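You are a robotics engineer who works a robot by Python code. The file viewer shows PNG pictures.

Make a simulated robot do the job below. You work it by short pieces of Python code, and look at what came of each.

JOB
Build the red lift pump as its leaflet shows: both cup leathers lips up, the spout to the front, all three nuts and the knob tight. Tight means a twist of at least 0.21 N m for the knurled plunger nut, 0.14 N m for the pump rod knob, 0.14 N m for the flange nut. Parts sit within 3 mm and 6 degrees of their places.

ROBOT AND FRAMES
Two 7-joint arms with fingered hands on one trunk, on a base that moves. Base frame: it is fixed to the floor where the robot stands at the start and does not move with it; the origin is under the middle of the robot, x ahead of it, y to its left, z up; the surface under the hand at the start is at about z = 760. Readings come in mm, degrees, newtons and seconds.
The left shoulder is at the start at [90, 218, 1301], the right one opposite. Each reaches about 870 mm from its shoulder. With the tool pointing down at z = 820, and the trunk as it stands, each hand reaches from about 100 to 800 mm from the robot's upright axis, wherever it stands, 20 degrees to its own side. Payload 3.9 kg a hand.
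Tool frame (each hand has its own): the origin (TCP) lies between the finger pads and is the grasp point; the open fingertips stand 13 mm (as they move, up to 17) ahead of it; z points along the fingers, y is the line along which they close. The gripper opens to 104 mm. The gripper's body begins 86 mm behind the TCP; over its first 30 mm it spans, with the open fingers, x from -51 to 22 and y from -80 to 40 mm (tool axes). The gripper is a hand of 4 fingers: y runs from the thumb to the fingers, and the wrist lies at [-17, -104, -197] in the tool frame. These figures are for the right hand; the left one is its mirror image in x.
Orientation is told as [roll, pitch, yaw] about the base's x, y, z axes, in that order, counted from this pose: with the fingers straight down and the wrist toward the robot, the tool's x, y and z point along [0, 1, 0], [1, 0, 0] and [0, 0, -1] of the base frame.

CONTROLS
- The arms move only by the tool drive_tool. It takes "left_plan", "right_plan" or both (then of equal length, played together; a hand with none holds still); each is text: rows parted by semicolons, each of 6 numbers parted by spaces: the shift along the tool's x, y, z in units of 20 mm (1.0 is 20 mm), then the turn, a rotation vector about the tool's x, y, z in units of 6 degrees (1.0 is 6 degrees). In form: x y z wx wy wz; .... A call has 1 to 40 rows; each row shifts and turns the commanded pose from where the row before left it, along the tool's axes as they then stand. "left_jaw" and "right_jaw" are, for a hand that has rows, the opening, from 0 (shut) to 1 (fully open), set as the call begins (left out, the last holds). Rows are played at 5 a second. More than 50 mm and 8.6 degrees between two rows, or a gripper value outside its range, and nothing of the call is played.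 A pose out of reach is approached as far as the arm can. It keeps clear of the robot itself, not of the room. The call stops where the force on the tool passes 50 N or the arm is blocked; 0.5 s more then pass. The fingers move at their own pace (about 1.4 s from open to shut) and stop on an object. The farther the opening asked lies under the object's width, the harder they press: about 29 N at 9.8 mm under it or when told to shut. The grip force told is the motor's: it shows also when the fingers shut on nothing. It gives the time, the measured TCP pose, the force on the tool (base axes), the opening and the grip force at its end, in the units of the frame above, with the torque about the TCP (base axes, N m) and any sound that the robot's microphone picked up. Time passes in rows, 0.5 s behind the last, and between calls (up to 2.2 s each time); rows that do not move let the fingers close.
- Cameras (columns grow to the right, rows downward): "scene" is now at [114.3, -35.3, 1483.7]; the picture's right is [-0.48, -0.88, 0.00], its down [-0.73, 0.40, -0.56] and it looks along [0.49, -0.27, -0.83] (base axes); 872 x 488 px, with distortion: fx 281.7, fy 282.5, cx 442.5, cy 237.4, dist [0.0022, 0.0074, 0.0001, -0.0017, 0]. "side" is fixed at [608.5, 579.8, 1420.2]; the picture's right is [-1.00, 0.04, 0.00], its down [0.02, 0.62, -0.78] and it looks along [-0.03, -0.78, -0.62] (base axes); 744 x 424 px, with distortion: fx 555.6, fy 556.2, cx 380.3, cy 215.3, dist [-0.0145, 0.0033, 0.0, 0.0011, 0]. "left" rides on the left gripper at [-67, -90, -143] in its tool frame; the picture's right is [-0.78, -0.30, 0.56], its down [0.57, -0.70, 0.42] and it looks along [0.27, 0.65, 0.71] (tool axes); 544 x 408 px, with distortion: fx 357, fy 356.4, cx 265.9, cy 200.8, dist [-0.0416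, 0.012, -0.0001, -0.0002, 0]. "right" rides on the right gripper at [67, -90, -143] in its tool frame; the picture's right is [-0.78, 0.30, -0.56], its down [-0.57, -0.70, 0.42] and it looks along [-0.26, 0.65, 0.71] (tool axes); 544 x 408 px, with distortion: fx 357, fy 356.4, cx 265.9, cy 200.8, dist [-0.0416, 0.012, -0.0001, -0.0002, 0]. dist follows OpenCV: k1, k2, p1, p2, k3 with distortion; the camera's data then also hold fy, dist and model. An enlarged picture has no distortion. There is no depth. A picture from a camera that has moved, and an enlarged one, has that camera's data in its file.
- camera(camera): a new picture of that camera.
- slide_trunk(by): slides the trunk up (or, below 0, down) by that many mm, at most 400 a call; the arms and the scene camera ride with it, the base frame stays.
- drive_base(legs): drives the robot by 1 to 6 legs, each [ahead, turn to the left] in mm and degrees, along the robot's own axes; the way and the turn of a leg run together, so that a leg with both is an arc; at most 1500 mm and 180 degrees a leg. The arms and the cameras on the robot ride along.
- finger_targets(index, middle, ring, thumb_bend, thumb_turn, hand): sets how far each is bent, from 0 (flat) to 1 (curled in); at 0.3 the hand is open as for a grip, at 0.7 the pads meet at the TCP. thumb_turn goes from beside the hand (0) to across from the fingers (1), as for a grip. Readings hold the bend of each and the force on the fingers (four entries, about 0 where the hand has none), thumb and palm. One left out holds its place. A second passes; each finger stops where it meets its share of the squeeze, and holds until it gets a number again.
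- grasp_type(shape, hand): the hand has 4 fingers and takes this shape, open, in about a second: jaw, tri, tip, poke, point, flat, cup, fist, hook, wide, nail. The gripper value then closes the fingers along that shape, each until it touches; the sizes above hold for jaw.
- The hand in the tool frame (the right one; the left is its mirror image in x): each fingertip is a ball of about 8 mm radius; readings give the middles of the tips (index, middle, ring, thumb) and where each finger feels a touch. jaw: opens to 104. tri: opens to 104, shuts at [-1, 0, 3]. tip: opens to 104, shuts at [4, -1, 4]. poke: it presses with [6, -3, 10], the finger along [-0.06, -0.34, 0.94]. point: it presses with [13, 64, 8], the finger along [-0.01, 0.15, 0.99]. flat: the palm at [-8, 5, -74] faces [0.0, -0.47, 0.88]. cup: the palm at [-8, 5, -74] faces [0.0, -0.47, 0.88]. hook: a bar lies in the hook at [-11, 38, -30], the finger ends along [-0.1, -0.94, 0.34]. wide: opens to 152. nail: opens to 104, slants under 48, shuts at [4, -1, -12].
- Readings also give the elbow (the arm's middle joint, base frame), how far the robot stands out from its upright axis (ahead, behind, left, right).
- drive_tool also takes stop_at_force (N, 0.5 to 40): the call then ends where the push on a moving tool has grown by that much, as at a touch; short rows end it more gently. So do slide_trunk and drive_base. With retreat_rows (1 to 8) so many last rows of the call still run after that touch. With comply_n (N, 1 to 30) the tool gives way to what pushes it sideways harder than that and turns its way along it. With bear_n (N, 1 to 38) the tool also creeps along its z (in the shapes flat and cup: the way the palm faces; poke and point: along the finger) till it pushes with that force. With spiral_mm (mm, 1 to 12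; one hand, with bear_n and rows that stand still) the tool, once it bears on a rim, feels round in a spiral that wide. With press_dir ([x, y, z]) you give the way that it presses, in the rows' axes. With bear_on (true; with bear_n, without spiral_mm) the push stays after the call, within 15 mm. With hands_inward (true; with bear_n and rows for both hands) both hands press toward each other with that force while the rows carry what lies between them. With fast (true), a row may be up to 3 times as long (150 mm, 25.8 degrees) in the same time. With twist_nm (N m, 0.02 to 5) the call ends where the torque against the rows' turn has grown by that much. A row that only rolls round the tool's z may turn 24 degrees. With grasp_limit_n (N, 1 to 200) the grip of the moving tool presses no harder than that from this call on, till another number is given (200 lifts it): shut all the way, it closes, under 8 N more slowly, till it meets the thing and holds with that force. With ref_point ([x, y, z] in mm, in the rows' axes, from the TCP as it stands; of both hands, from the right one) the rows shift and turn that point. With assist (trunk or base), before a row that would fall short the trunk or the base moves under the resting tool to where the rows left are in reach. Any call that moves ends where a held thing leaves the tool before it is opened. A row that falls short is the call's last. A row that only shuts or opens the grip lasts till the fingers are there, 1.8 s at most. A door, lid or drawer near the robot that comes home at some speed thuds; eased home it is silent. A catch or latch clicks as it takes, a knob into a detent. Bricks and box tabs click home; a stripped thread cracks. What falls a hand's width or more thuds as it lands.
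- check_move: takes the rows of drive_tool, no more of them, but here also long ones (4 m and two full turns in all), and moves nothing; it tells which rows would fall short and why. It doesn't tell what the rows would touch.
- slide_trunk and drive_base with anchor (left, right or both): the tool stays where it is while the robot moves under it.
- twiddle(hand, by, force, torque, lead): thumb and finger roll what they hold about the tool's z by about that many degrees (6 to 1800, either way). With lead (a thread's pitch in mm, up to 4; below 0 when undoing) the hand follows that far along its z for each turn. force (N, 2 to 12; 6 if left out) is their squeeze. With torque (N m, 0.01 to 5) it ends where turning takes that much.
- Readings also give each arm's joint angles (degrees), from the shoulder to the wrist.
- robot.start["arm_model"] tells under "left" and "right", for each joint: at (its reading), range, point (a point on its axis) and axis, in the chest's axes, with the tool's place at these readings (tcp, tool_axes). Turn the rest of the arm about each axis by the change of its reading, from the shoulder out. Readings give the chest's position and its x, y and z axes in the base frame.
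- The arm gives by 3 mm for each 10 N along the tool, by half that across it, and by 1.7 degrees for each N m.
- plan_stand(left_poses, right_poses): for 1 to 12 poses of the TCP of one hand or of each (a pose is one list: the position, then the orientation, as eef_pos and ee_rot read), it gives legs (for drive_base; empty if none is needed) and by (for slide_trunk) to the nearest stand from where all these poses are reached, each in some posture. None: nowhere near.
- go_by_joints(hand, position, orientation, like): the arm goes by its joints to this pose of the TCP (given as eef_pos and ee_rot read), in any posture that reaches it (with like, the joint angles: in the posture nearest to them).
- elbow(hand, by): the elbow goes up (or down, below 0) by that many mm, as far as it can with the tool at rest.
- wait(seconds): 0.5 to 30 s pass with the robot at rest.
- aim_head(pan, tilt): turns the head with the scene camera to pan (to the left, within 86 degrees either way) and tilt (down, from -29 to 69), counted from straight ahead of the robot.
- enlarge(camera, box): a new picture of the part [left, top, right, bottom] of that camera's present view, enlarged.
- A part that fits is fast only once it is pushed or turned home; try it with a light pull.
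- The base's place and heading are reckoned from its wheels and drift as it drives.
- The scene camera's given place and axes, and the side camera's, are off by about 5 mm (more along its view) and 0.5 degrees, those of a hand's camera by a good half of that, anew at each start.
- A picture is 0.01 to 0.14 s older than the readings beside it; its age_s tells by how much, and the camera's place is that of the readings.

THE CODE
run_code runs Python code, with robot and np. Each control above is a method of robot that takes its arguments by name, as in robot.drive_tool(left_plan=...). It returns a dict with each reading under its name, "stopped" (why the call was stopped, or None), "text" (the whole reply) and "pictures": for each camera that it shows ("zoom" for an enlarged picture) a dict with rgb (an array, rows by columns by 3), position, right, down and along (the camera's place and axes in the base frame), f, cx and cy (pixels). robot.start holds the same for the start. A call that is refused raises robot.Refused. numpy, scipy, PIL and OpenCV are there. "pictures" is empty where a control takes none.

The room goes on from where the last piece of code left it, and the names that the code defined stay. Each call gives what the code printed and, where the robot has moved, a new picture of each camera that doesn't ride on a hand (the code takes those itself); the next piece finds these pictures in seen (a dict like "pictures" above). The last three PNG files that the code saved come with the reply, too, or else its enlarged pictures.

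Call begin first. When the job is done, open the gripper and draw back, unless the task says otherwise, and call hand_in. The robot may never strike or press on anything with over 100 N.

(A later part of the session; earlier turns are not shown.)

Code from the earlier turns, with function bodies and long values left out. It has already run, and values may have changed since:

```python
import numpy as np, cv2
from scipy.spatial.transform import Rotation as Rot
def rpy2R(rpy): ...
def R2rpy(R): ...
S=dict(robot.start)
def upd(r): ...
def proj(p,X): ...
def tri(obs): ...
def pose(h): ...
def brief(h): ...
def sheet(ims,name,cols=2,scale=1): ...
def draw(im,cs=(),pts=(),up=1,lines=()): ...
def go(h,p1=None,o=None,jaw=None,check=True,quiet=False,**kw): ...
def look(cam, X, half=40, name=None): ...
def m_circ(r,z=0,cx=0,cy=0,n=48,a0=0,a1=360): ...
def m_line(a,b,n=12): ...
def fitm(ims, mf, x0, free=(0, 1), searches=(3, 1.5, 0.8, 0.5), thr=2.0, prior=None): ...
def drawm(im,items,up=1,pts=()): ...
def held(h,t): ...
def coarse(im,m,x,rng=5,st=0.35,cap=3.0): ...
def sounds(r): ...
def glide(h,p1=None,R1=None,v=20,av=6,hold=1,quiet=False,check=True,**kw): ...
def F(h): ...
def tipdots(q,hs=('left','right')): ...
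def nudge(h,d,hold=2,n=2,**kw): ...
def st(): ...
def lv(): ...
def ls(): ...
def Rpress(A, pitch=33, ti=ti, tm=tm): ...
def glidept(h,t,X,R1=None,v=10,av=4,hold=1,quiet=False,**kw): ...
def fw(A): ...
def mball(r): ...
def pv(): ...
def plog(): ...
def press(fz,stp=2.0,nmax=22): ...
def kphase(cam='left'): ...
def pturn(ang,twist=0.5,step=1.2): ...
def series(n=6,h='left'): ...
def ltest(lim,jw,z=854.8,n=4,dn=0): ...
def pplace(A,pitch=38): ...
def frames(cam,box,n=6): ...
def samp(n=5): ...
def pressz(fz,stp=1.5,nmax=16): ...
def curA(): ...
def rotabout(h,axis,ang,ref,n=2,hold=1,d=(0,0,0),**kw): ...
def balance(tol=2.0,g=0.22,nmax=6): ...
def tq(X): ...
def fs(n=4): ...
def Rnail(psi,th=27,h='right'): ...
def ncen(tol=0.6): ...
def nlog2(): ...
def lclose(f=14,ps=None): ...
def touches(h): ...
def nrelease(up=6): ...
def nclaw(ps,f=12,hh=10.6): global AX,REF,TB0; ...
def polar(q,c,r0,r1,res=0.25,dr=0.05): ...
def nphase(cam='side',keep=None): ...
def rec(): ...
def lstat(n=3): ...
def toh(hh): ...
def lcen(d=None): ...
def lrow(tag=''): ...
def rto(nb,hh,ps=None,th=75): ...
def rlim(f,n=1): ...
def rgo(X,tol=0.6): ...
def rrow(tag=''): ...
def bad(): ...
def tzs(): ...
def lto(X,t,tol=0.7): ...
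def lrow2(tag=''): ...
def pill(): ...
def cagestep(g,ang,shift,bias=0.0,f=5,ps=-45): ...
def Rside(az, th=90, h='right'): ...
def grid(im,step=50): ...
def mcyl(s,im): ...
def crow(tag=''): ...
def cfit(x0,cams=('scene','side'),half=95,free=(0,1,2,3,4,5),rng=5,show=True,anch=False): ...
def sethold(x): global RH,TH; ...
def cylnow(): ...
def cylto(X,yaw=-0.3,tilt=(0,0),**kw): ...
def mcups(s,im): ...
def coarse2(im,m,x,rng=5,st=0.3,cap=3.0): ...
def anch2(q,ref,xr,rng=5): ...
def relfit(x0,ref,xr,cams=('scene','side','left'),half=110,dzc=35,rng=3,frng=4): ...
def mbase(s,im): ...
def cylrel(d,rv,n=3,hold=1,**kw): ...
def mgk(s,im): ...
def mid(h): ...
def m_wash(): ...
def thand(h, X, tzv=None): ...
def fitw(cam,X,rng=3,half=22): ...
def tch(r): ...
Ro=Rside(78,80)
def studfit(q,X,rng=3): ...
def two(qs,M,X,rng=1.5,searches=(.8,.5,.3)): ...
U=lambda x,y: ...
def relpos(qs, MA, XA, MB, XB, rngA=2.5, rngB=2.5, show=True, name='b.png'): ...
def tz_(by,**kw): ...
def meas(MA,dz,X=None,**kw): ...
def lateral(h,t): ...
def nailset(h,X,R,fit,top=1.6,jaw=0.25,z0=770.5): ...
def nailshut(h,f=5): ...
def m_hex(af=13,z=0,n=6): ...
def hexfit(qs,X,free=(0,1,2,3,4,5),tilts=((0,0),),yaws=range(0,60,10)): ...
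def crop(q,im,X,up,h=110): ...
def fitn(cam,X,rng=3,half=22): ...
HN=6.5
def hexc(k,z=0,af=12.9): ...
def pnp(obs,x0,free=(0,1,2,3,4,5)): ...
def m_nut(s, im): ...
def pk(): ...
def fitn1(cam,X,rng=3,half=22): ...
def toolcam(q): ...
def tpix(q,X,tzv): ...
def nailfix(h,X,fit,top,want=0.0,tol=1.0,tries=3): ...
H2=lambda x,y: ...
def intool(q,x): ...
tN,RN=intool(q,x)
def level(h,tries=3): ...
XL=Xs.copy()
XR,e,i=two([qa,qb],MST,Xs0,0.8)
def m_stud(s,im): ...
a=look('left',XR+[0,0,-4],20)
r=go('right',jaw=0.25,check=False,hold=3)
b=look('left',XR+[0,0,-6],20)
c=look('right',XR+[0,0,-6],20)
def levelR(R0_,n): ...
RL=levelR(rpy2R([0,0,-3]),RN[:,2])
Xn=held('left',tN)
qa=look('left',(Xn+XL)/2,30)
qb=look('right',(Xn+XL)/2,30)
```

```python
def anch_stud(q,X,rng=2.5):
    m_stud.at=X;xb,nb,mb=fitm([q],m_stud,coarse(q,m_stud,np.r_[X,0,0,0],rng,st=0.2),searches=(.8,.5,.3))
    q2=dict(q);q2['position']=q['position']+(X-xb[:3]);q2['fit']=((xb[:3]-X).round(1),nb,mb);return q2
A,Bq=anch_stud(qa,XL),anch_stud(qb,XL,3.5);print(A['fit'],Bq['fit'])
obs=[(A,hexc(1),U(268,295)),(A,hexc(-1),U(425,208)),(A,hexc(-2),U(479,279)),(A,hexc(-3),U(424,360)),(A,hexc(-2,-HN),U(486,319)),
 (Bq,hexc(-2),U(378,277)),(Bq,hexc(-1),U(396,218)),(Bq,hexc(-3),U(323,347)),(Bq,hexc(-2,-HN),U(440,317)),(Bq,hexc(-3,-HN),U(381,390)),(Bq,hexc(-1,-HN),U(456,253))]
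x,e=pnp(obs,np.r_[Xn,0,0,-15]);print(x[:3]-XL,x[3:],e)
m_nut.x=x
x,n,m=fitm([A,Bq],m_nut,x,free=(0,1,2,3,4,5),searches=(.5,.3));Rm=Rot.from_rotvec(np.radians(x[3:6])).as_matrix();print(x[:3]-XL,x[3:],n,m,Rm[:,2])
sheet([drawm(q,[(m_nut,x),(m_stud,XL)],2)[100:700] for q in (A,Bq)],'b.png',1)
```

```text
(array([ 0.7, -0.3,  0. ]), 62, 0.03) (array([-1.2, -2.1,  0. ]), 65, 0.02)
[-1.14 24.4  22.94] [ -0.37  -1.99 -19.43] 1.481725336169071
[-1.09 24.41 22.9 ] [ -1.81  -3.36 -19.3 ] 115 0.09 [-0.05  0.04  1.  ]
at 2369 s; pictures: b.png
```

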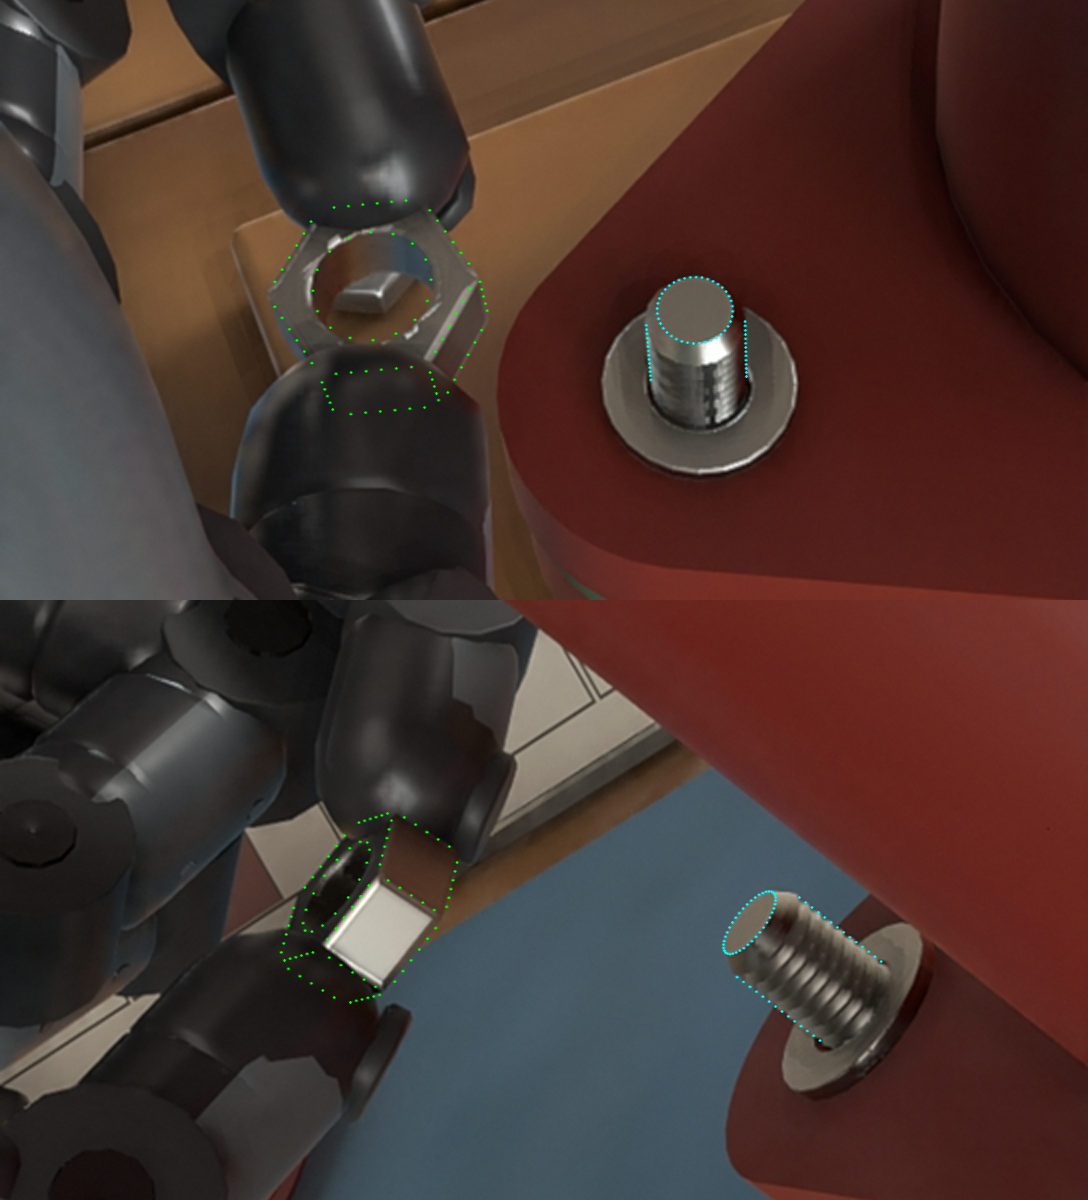

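```python
def measn(X,x0,show=True,free=(0,1,2,3,4,5)):
    qs=[anch_stud(look(c,X+(x0[:3]-X)/2,20),X,3.0) for c in('left','right')]
    m_nut.x=np.array(x0,float);obs=[]
    for q in qs:
        xa,na,ma=fitm([q],m_nut,coarse(q,m_nut,x0,3 if q['cam']==HOLD else 4,st=0.2),searches=(.8,.5,.3));obs.append((q,proj(q,xa[:3])))
    Y,e=tri(obs);x=np.r_[Y,x0[3:6]];m_nut.x=x
    x,n,m=fitm(qs,m_nut,x,free=free,searches=(.6,.4,.3));Rm=Rot.from_rotvec(np.radians(x[3:6])).as_matrix()
    print('  stud',[q['fit'] for q in qs],'miss',e[0]);print('  top',(x[:3]-X).round(2),'bottom',(x[:3]-HN*Rm[:,2]-X).round(2),'n',Rm[:,2].round(3),'yaw',x[5].round(1),n,m)
    if show: sheet([drawm(q,[(m_nut,x),(m_stud,X)],2)[100:700] for q in qs],'b.png',1)
    return x
HOLD='left'
p,R=pose('left');tN=R.T@(x[:3]-p)
R1=levelR(R,R.T@np.array([-0.04,0.025,1])/1.001)
glidept('left',tN,XL+[0,0,10.5],R1,v=6,av=1.5,stop_at_force=1.5)
x=measn(XL,np.r_[XL+[0,0,10.5],0,0,-19.3])
```

```text
at [604.9  60.4 849.7] F [-0.1 -1.1 -1.1] [18.5, 18.8, -28.1, 92.8, 28.1, -56.4, 39.2] 
  stud [(array([ 2.3, -0.2,  0. ]), 32, 0.07), (array([-1.5, -2.2,  0. ]), 67, 0.05)] miss 0.03
  top [-0.1   0.52 11.07] bottom [-0.05  0.55  4.57] n [-0.01 -0.01  1.  ] yaw -18.9 114 0.1
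at 2371 s; pictures: scene, side, b.png
```

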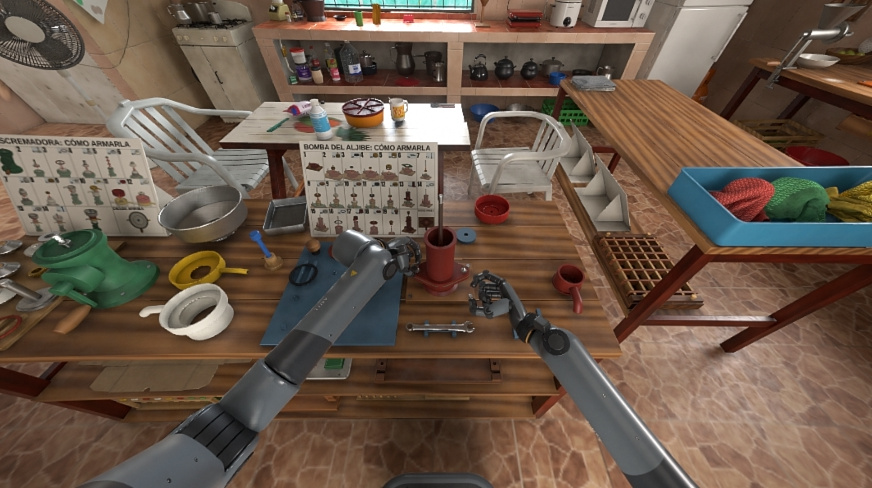

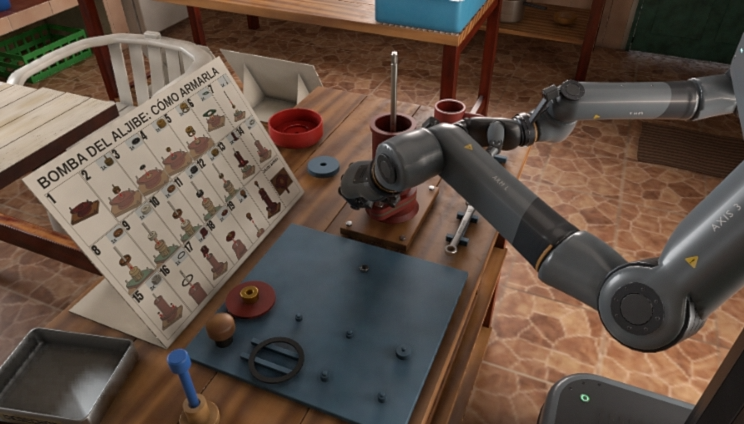

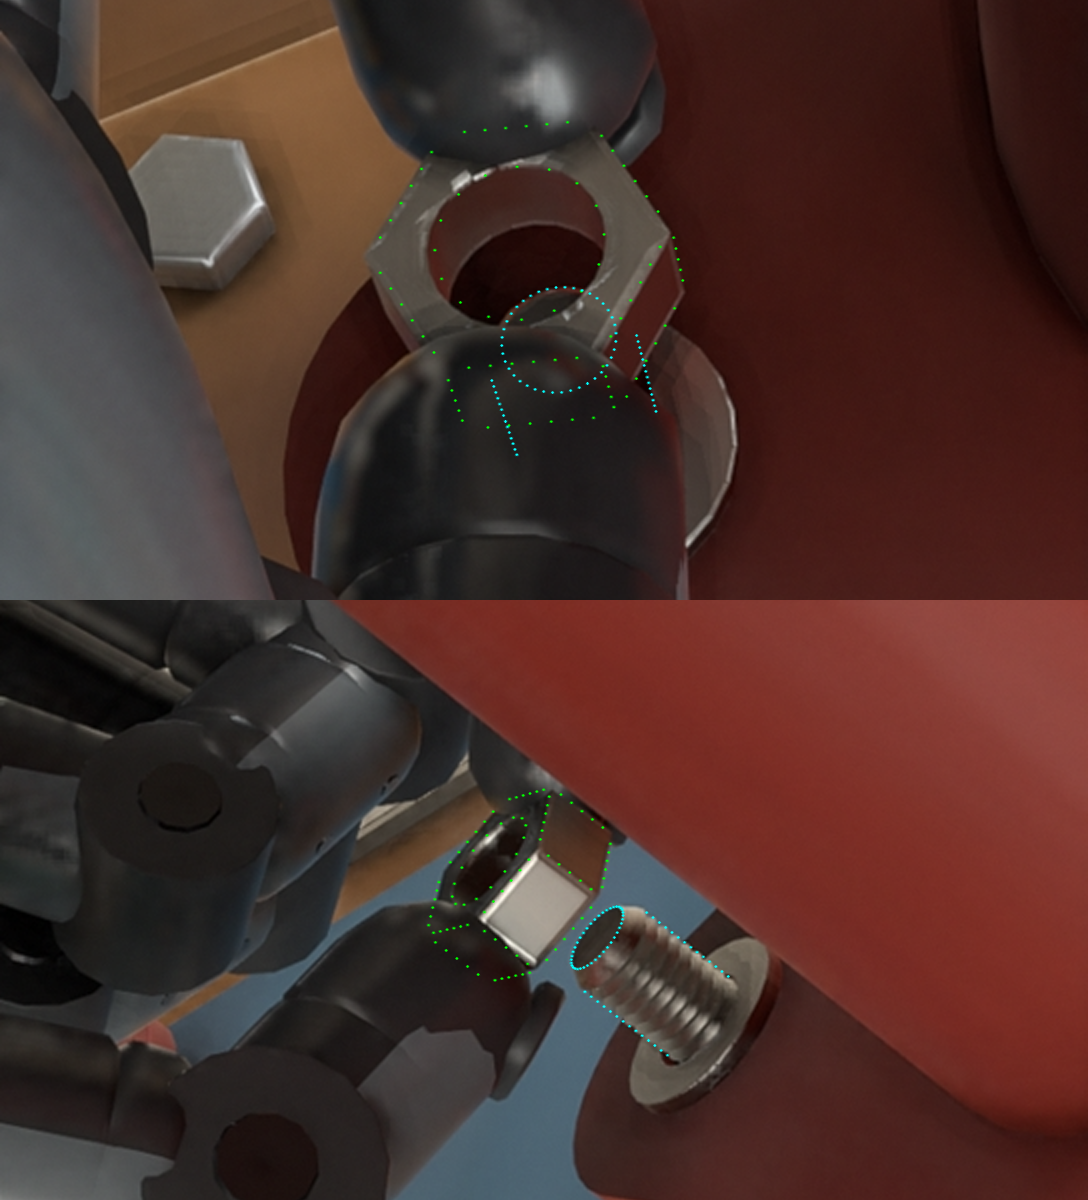

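```python
WO={}
def washer_off(q,X):
    m=m_circ(8.0,n=48);x,n,mm=fitm([q],m,np.r_[X+[0,0,-11.6],0,0,0],searches=(.8,.5,.3));return x[:3]-X,n,mm
print(washer_off(A,XL),washer_off(Bq,XL))
wo=washer_off(A,XL)[0]
_ms=m_stud
def m_stud(s,im):
    _ms.at=m_stud.at
    v=im['position']-m_stud.at;a=np.degrees(np.arctan2(v[1],v[0]));o=[m_circ(2.95,n=40),m_circ(8.0,wo[2],wo[0],wo[1],n=60)]
    for sg in(1,-1):
        c=np.radians(a+sg*89);o.append(m_line([3.9*np.cos(c),3.9*np.sin(c),-2],[3.9*np.cos(c),3.9*np.sin(c),-11],14))
    return np.vstack(o)
nudge('left',[0,-0.5,0],n=1,hold=1)
tz_(-4);brief('left')
x=measn(XL,np.r_[XL+[0,0,7],0,0,-19])
```

```text
(array([ -0.15,   0.03, -11.6 ]), 42, 0.03) (array([  0.12,   0.51, -11.6 ]), 43, 0.06)
left p [609.2  58.2 830.4] rpy [-27.7   2.5  -3.4] F [-0.2 -0.8  0.5] T [ 0.    0.   -0.02] w 7.9 gf 4.7 ff [4.7, 0.0, 0.1, 0.0, 4.6, 0.0] stop: None
  stud [(array([ 1.4, -0.3,  0. ]), 64, 0.08), (array([-0.9, -0.8,  0. ]), 80, 0.08)] miss 0.08
  top [ 0.52 -0.81  6.69] bottom [ 0.62 -0.84  0.19] n [-0.02  0.    1.  ] yaw -19.9 102 0.11
at 2372 s; pictures: scene, side, b.png
```

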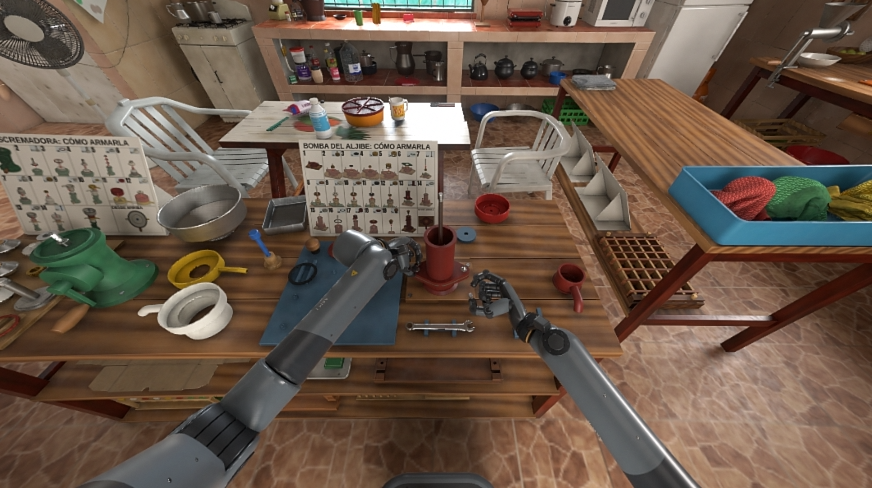

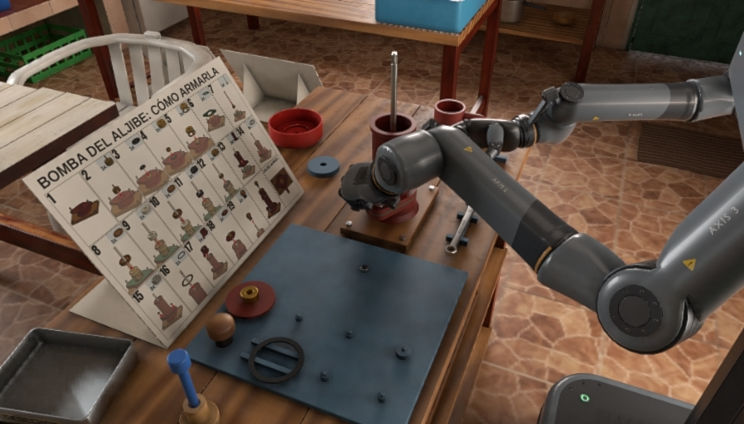

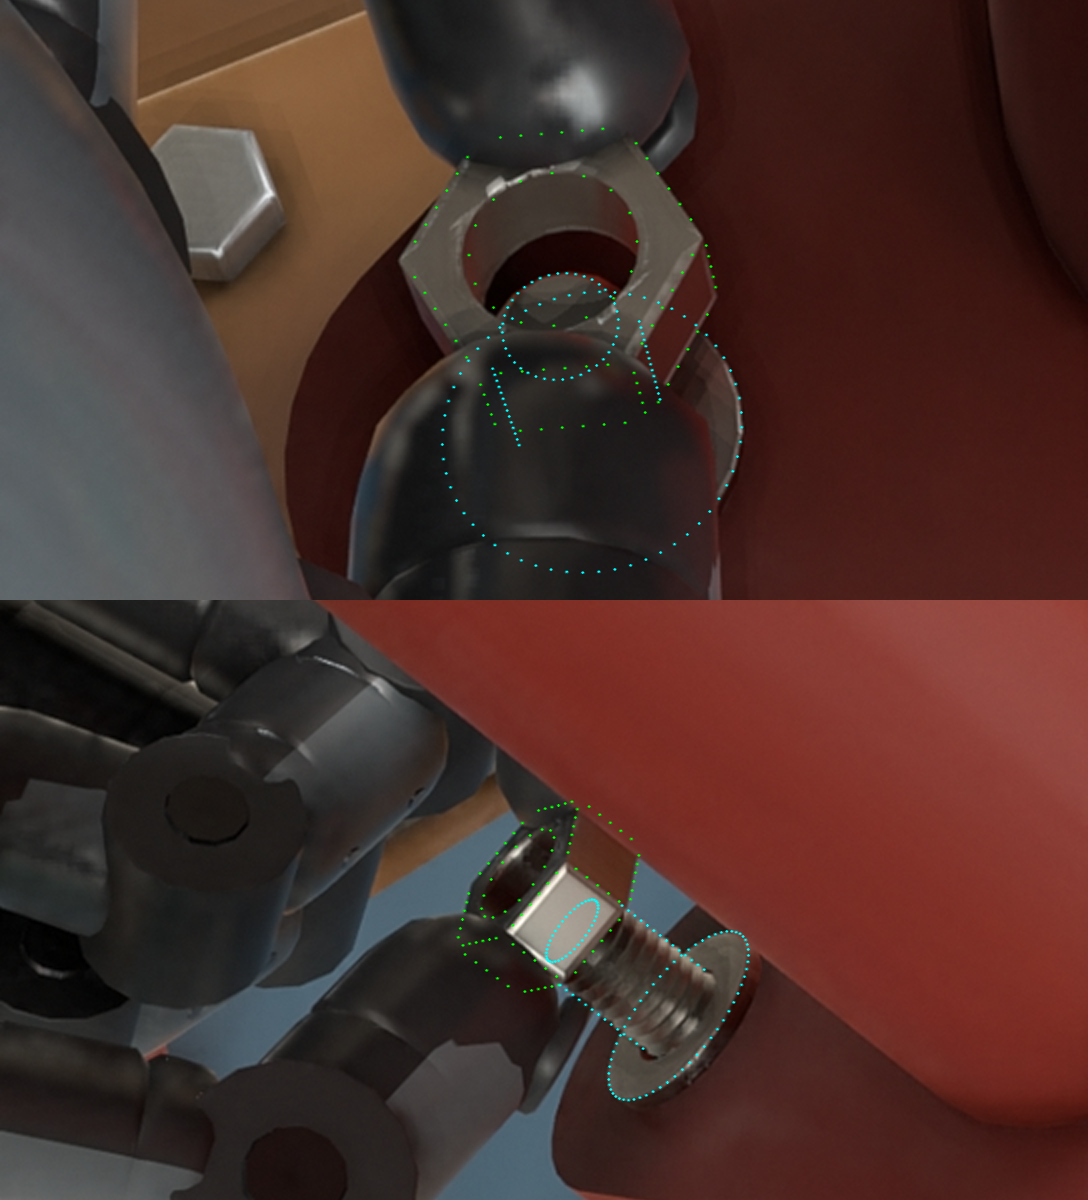

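```python
nudge('left',[-0.5,0.5,0],n=1,hold=1)
x=measn(XL,np.r_[XL+[0,0,6.7],0,0,-19.5],show=False)
if np.linalg.norm(x[:2]-XL[:2])<0.9:
    tz_(-1.5);brief('left');print(tch(S))
x=measn(XL,np.r_[x[:3]+[0,0,-1],0,0,-19.5])
```

```text
stud [(array([ 1.1, -0.7,  0. ]), 59, 0.11), (array([-0.8, -0.7,  0. ]), 92, 0.08)] miss 0.03
  top [-0.44  0.12  7.85] bottom [-0.3   0.06  1.35] n [-0.02  0.01  1.  ] yaw -19.9 115 0.09
left p [610.2  57.8 829.1] rpy [-27.6   2.6  -3.4] F [ 0.7 -0.6  0.3] T [-0.03 -0.    0.01] w 6.7 gf 4.9 ff [4.1, 0.0, 0.0, 0.0, 3.9, 0.0] stop: None
['left_touch: [[-5.9, 3.9, -12.3], -, -, [-2.2, -7.6, -12.6]]']
  stud [(array([ 1. , -0.7,  0. ]), 61, 0.08), (array([0.6, 0.2, 0. ]), 83, 0.06)] miss 0.07
  top [-0.05  0.33  5.78] bottom [-0.3   0.55 -0.71] n [ 0.04 -0.03  1.  ] yaw -22.0 109 0.07
at 2373 s; pictures: scene, side, b.png
```

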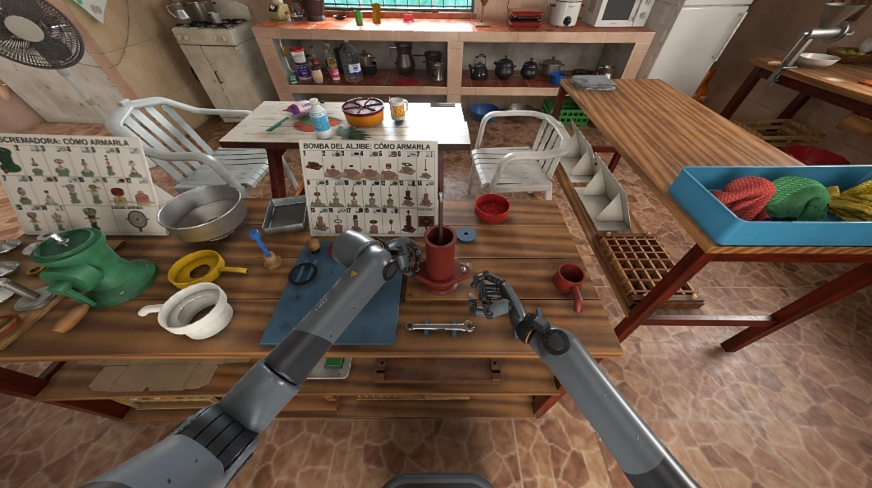

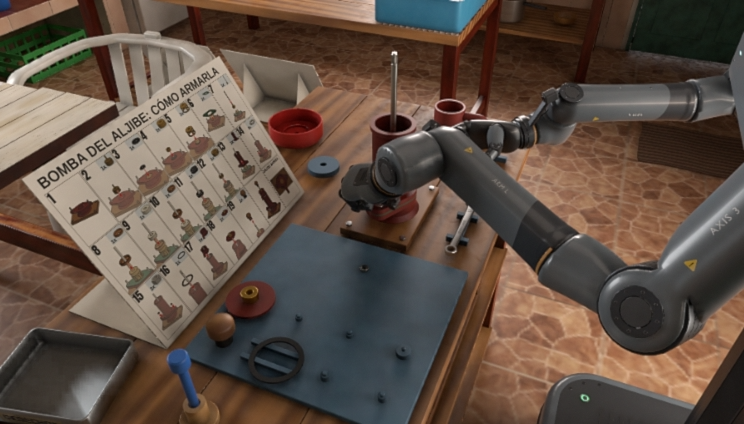

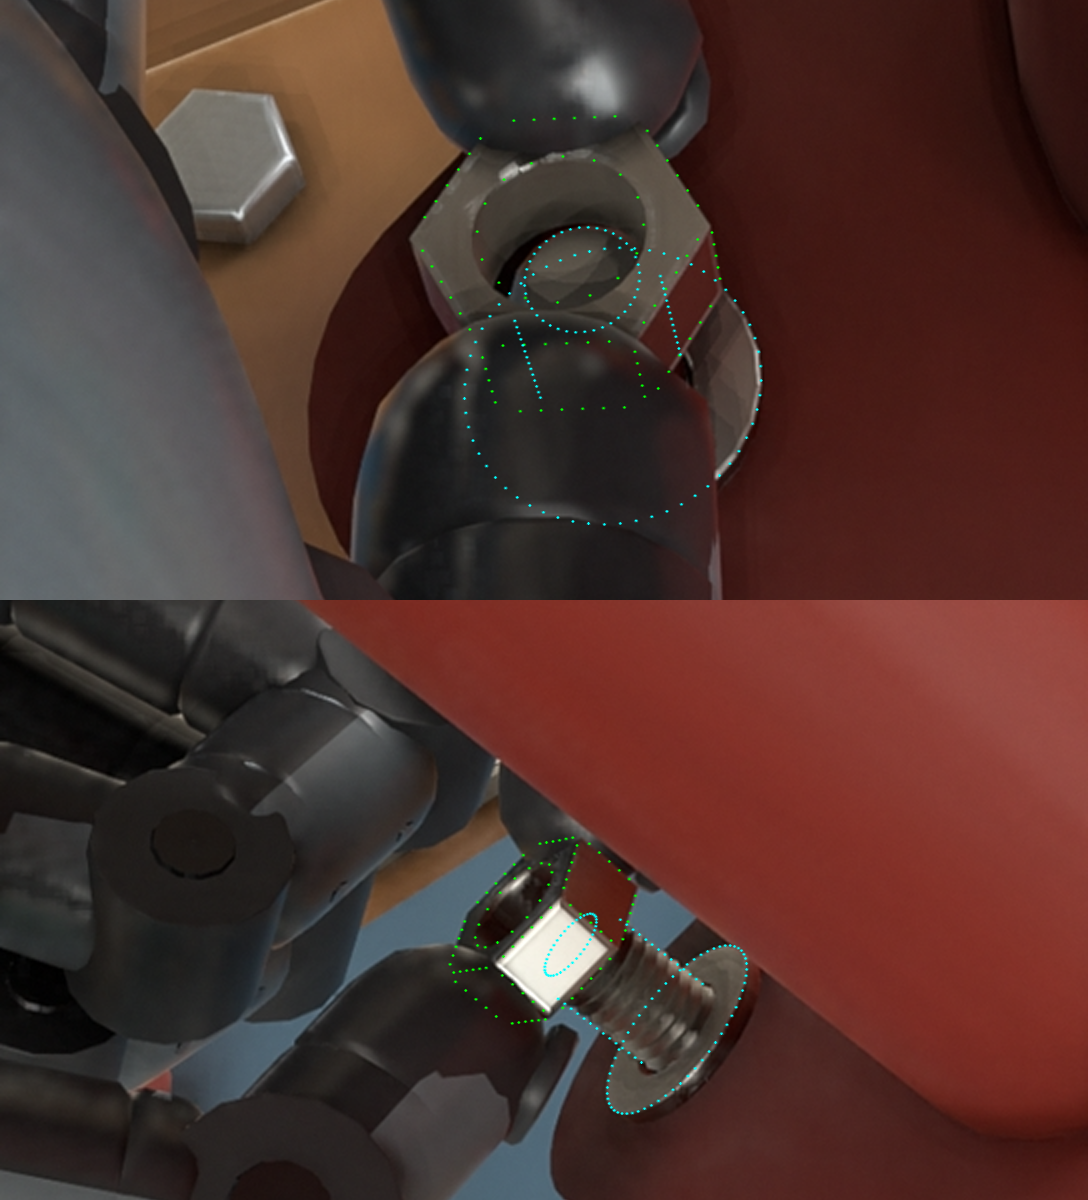

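```python
for k in range(3):
    tz_(-1);upd(robot.wait(seconds=0.6));f=F('left');print('F',f.round(2),S['left_gripper_width'],S['left_finger forces'],tch(S))
    x=measn(XL,np.r_[x[:3]+[0,0,-0.6],x[3:6]])
    if f[2]>0.8: break
```

```text
F [-0.12 -0.03 -0.04] 7.6 [5.1, 0.0, 0.1, 0.0, 4.9, 0.1] ['left_touch: [[-6.0, 3.8, -11.9], -, -, [-1.9, -9.4, -12.7]]']
  stud [(array([ 2.1, -1. ,  0. ]), 64, 0.09), (array([-1.8, -2. ,  0. ]), 75, 0.07)] miss 0.06
  top [-0.13  0.39  4.97] bottom [-0.33  0.46 -1.52] n [ 0.03 -0.01  1.  ] yaw -22.2 107 0.1
F [-0.11 -0.16 -0.08] 7.6 [5.0, 0.0, 0.1, 0.1, 4.9, 0.0] ['left_touch: [[-6.3, 4.8, -11.9], -, -, [-2.5, -8.4, -12.8]]']
  stud [(array([ 0.5, -0.2,  0. ]), 69, 0.05), (array([-1.2, -1.3,  0. ]), 85, 0.08)] miss 0.02
  top [-0.    0.37  3.88] bottom [-0.16  0.48 -2.62] n [ 0.02 -0.02  1.  ] yaw -21.9 111 0.1
F [ 0.03  0.23 -0.19] 7.6 [5.0, 0.0, 0.1, 0.0, 5.0, 0.0] ['left_touch: [[-5.9, 3.8, -11.9], -, -, [-2.2, -9.3, -12.5]]']
  stud [(array([ 0.8, -1. ,  0. ]), 76, 0.06), (array([-0.4, -0.7,  0. ]), 81, 0.1)] miss 0.04
  top [-0.02  0.27  2.85] bottom [-0.19  0.4  -3.65] n [ 0.03 -0.02  1.  ] yaw -21.2 110 0.08
at 2376 s; pictures: scene, side, b.png
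```

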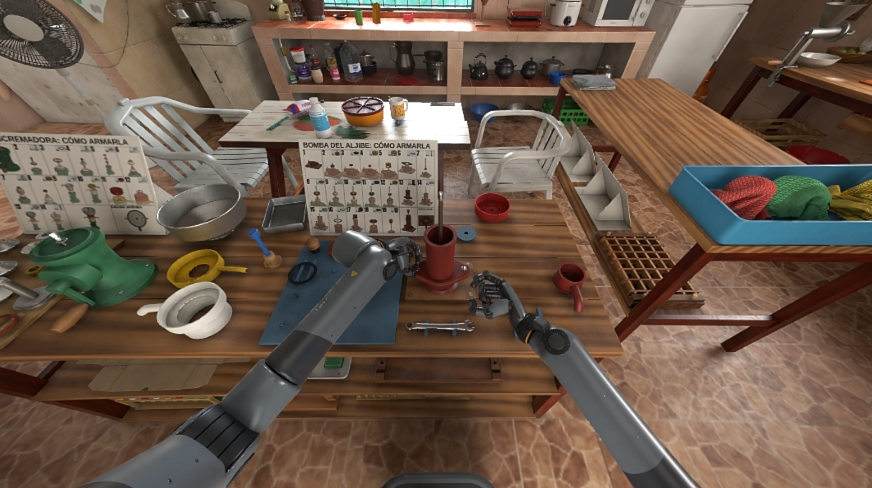

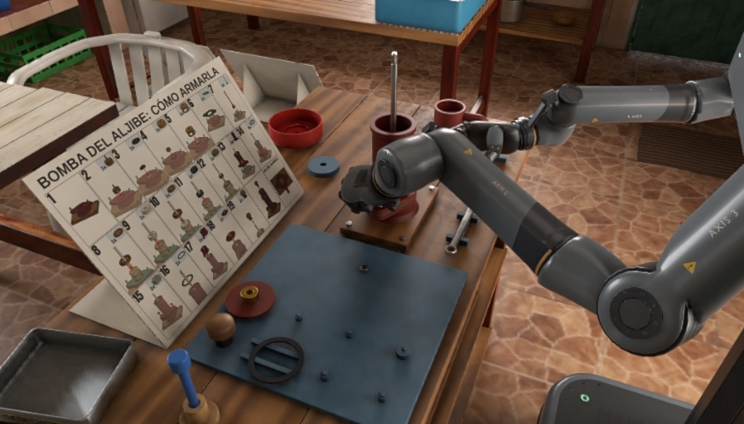

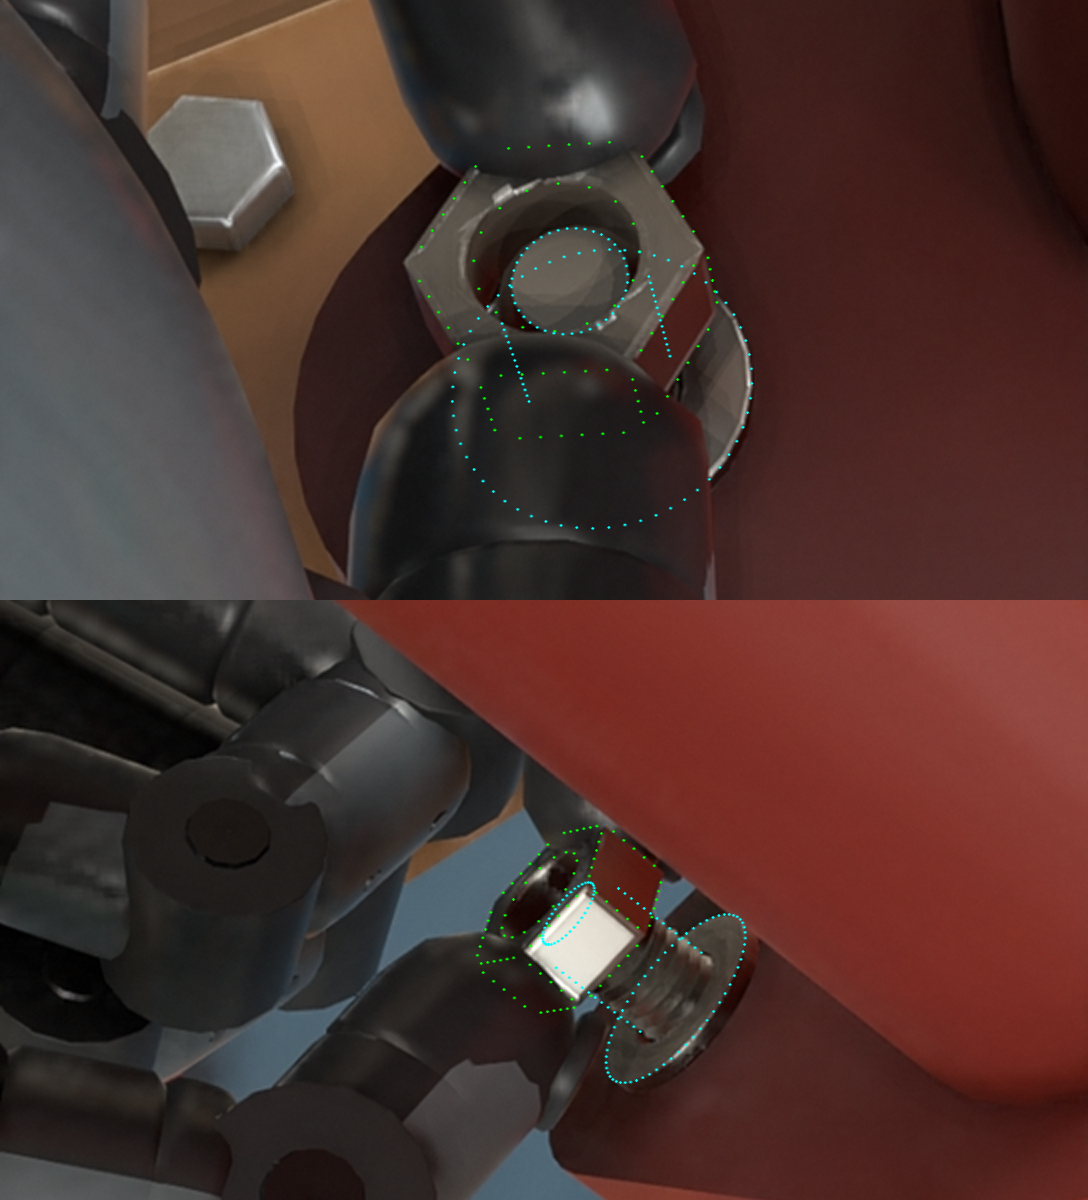

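```python
for k in range(5):
    tz_(-1);upd(robot.wait(seconds=0.6));f=F('left');print('F',f.round(2),S['left_gripper_width'],S['left_finger forces'],tch(S))
    x=measn(XL,np.r_[x[:3]+[0,0,-0.7],x[3:6]])
    if f[2]>0.6: break
```

```text
F [ 0.21 -0.19  0.1 ] 7.2 [4.0, 0.0, 0.0, 0.1, 3.9, 0.0] ['left_touch: [[-5.8, 3.7, -11.5], -, -, [-1.9, -10.1, -12.0]]']
  stud [(array([ 1.5, -0.8,  0. ]), 79, 0.04), (array([-0.7, -1.8,  0. ]), 86, 0.09)] miss 0.29
  top [0.15 0.16 1.4 ] bottom [-0.17 -0.02 -5.09] n [0.05 0.03 1.  ] yaw -19.4 101 0.09
F [ 1.39  0.22 -1.29] 7.2 [4.6, 0.1, 0.0, 0.1, 3.6, 0.0] ['left_touch: [[-6.2, 4.2, -11.7], -, -, [-2.4, -7.4, -12.3]]']
  stud [(array([ 3.1, -0.1,  0. ]), 78, 0.08), (array([-1.2, -2.2,  0. ]), 87, 0.1)] miss 0.25
  top [-0.07 -0.2  -0.42] bottom [ 0.   -0.23 -6.92] n [-0.01  0.    1.  ] yaw -20.7 114 0.08
F [ 0.46  0.25 -0.4 ] 7.4 [4.4, 0.0, 0.1, 0.1, 4.5, 0.0] ['left_touch: [[-5.7, 4.5, -12.3], -, -, [-2.1, -9.9, -11.7]]']
  stud [(array([ 3.1, -0.2,  0. ]), 79, 0.07), (array([-0.8, -1.5,  0. ]), 91, 0.09)] miss 0.13
  top [ 0.08 -0.14 -0.46] bottom [ 0.17 -0.19 -6.96] n [-0.01  0.01  1.  ] yaw -20.4 113 0.08
F [-0.18  0.24  1.3 ] 8.0 [4.9, 0.1, 0.0, 0.1, 4.9, 0.0] ['left_touch: [[-6.0, 4.0, -12.5], -, -, [-2.5, -8.9, -12.9]]']
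  stud [(array([ 2.3, -0.7,  0. ]), 74, 0.07), (array([-1.9, -3. ,  0. ]), 82, 0.1)] miss 0.04
  top [ 0.13 -0.12 -0.46] bottom [ 0.28 -0.14 -6.95] n [-0.02  0.    1.  ] yaw -20.8 109 0.08
at 2382 s; pictures: scene, side, b.png
```

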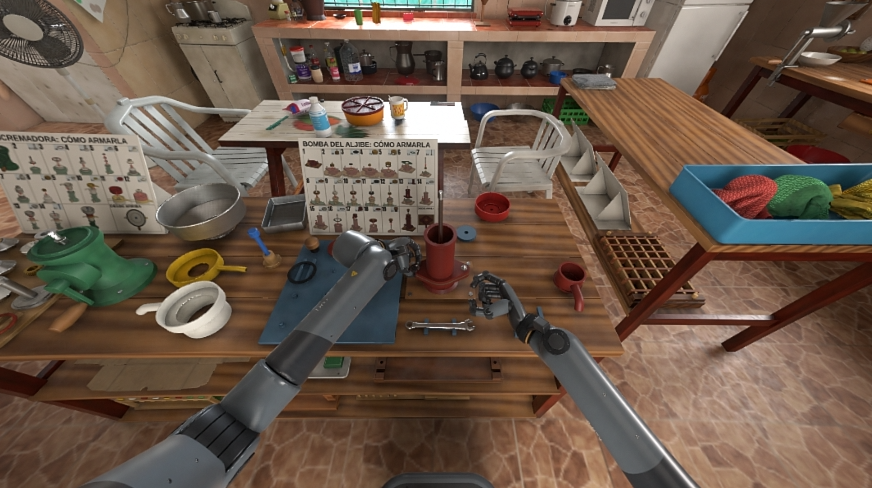

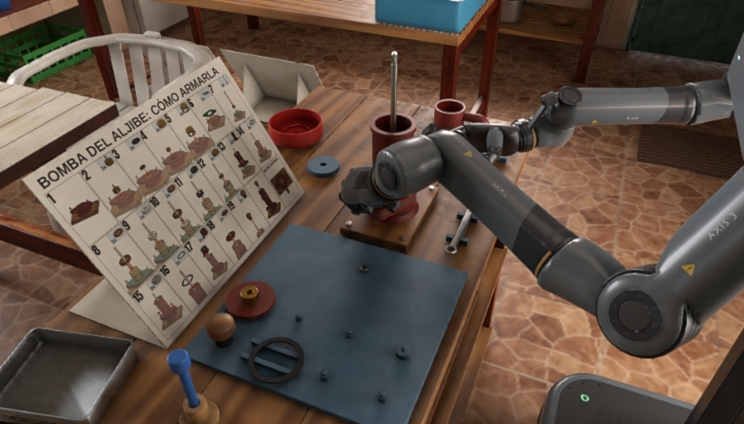

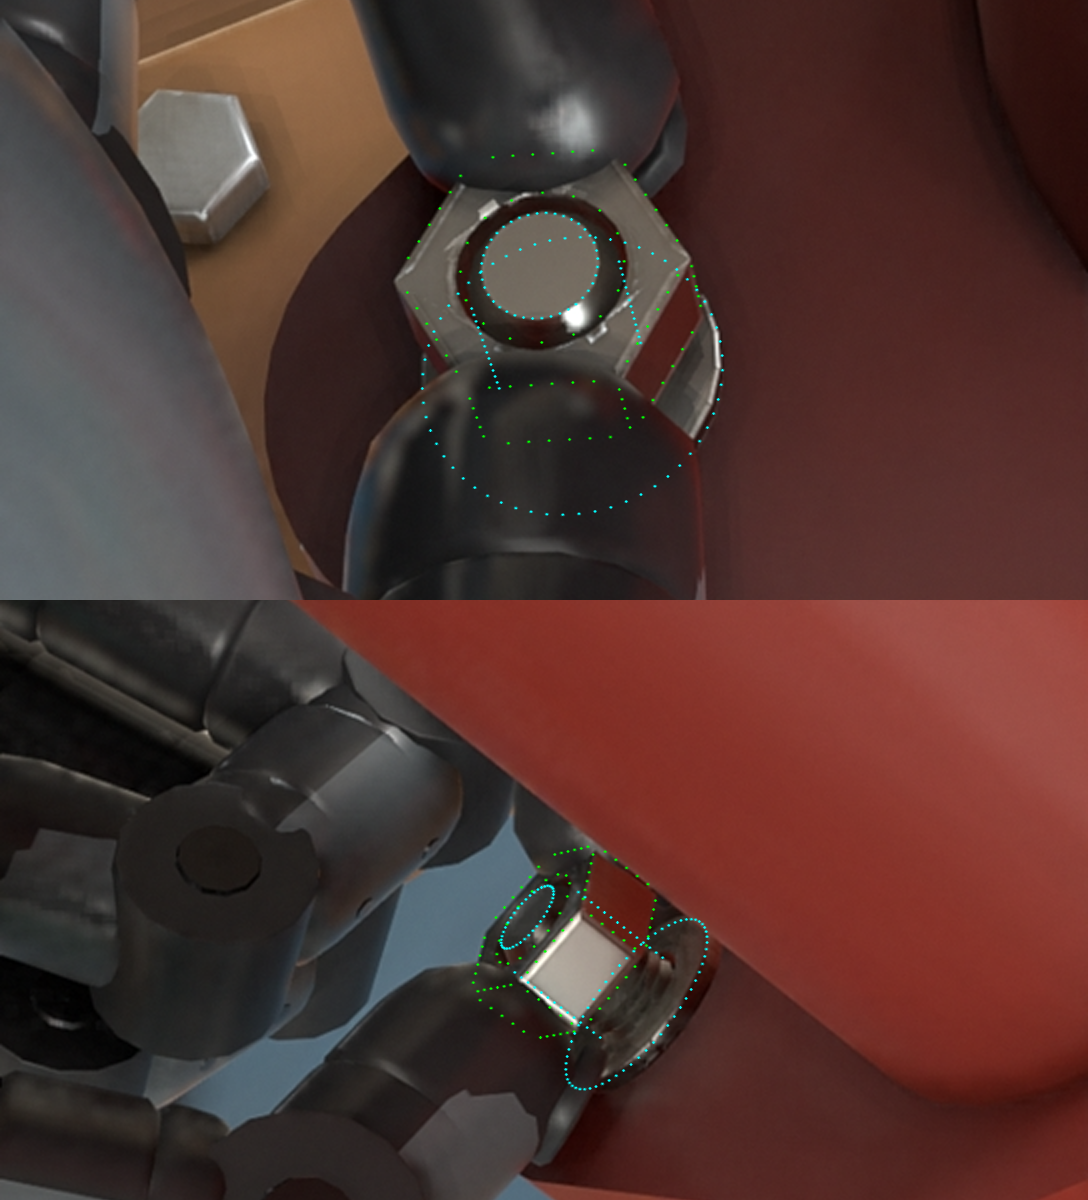

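```python
tz_(1)
r=go('left',jaw=0.25,check=False,hold=3);sounds(r)
nudge('left',[0,8,16],n=3,hold=0,stop_at_force=4);nudge('left',[0,25,15],n=3,hold=0,stop_at_force=4)
tz_(12)
glide('left',XL+[0,35,35],[0,0,-3],v=10,av=4)
upd(robot.grasp_type(shape='tip',hand='left'))
go('left',jaw=0.22,check=False,hold=5,quiet=True);print(S['left_fingertips'],S['left_gripper_width'],mid('left'))
a=look('right',XL+[0,15,10],35);b=look('left',XL+[0,15,10],35)
sheet([tipdots(q,['left']) for q in (a,b)],'a.png',2)
```

```text
left p [609.5  58.1 823.1] rpy [-27.6   2.4  -3.4] F [-0.5 -0.2 -0.1] T [ 0.01 -0.02  0.01] w 26.1 gf 0.1 ff [0.0, 0.0, 0.0, 0.0, 0.0, 0.0] stop: None
left p [604.6  95.8 873.7] rpy [-0.2  0.4 -3. ] F [0.1 0.  0.4] T [-0.03 -0.01  0.03] w 26.1 gf 0.1 ff [0.0, 0.0, 0.1, 0.0, 0.1, 0.1] stop: None
[[-8.3, 18.4, 3.8], [10.9, -3.0, -46.9], [29.5, -7.4, -54.1], [-0.3, -20.2, 3.0]] 20.4 [-4.3 -0.9  3.4]
at 2394 s; pictures: scene, side, a.png
```

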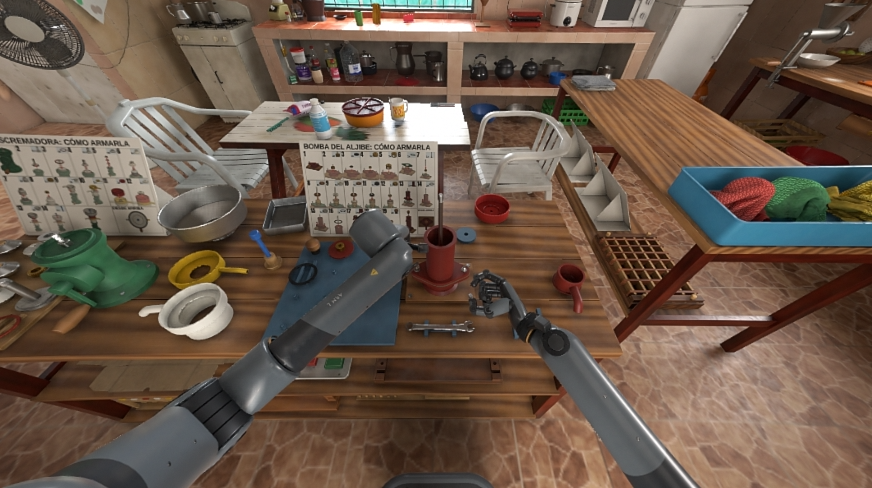

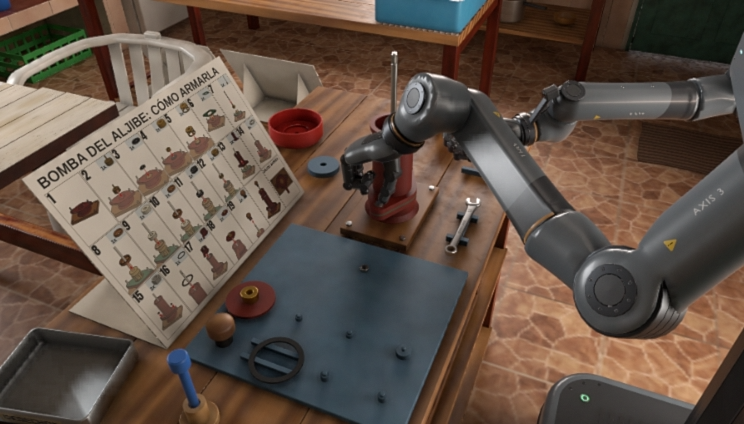

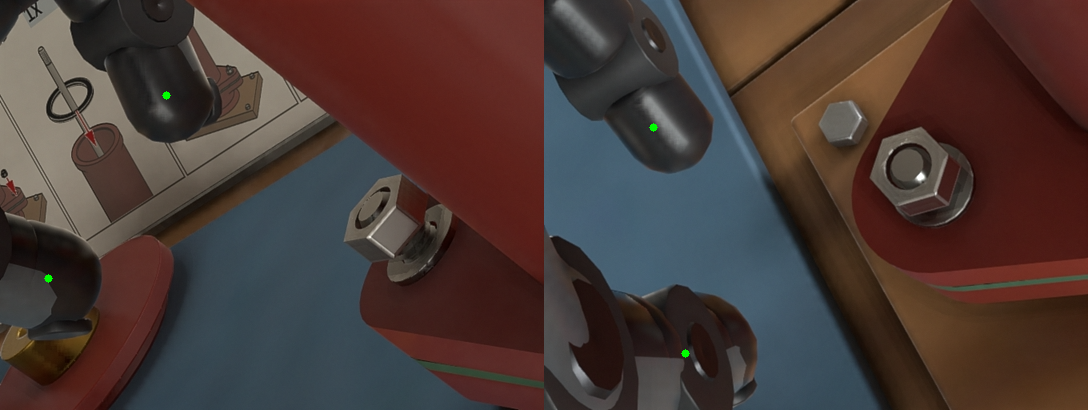

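```python
tt=np.array([-4.3-1.2,-0.9-0.5,3.4+0.5])
glidept('left',tt,XL+[0,0,14],rpy2R([0,0,-5]),v=8,stop_at_force=2)
glidept('left',tt,XL+[0,0,-3.5],v=5,stop_at_force=2)
qa=anch_stud(look('left',XL,22),XL,3);qb=anch_stud(look('right',XL,22),XL,3.5);print(qa['fit'],qb['fit'],tch(S))
T=np.array(S['left_fingertips']);q0=look('left',XL,22);tc=toolcam(q0)
sheet([draw(tc,pts=[T[0],T[3]],lines=[(T[0],T[3])]),tipdots(qb,['left'])],'a.png',2)
```

```text
at [604.9  58.6 851.6] F [ 0.4 -0.5 -0.4] [25.7, 19.6, -40.4, 94.4, 6.2, -72.2, 44.9] 
  at [607.1  60.1 836.1] F [-0.1  0.5  0.5] [25.1, 19.3, -41.0, 92.2, 5.3, -69.7, 45.3] 
(array([ 1. , -0.1,  0. ]), 68, 0.12) (array([0.9, 0.7, 0. ]), 89, 0.07) []
at 2398 s; pictures: scene, side, a.png
```

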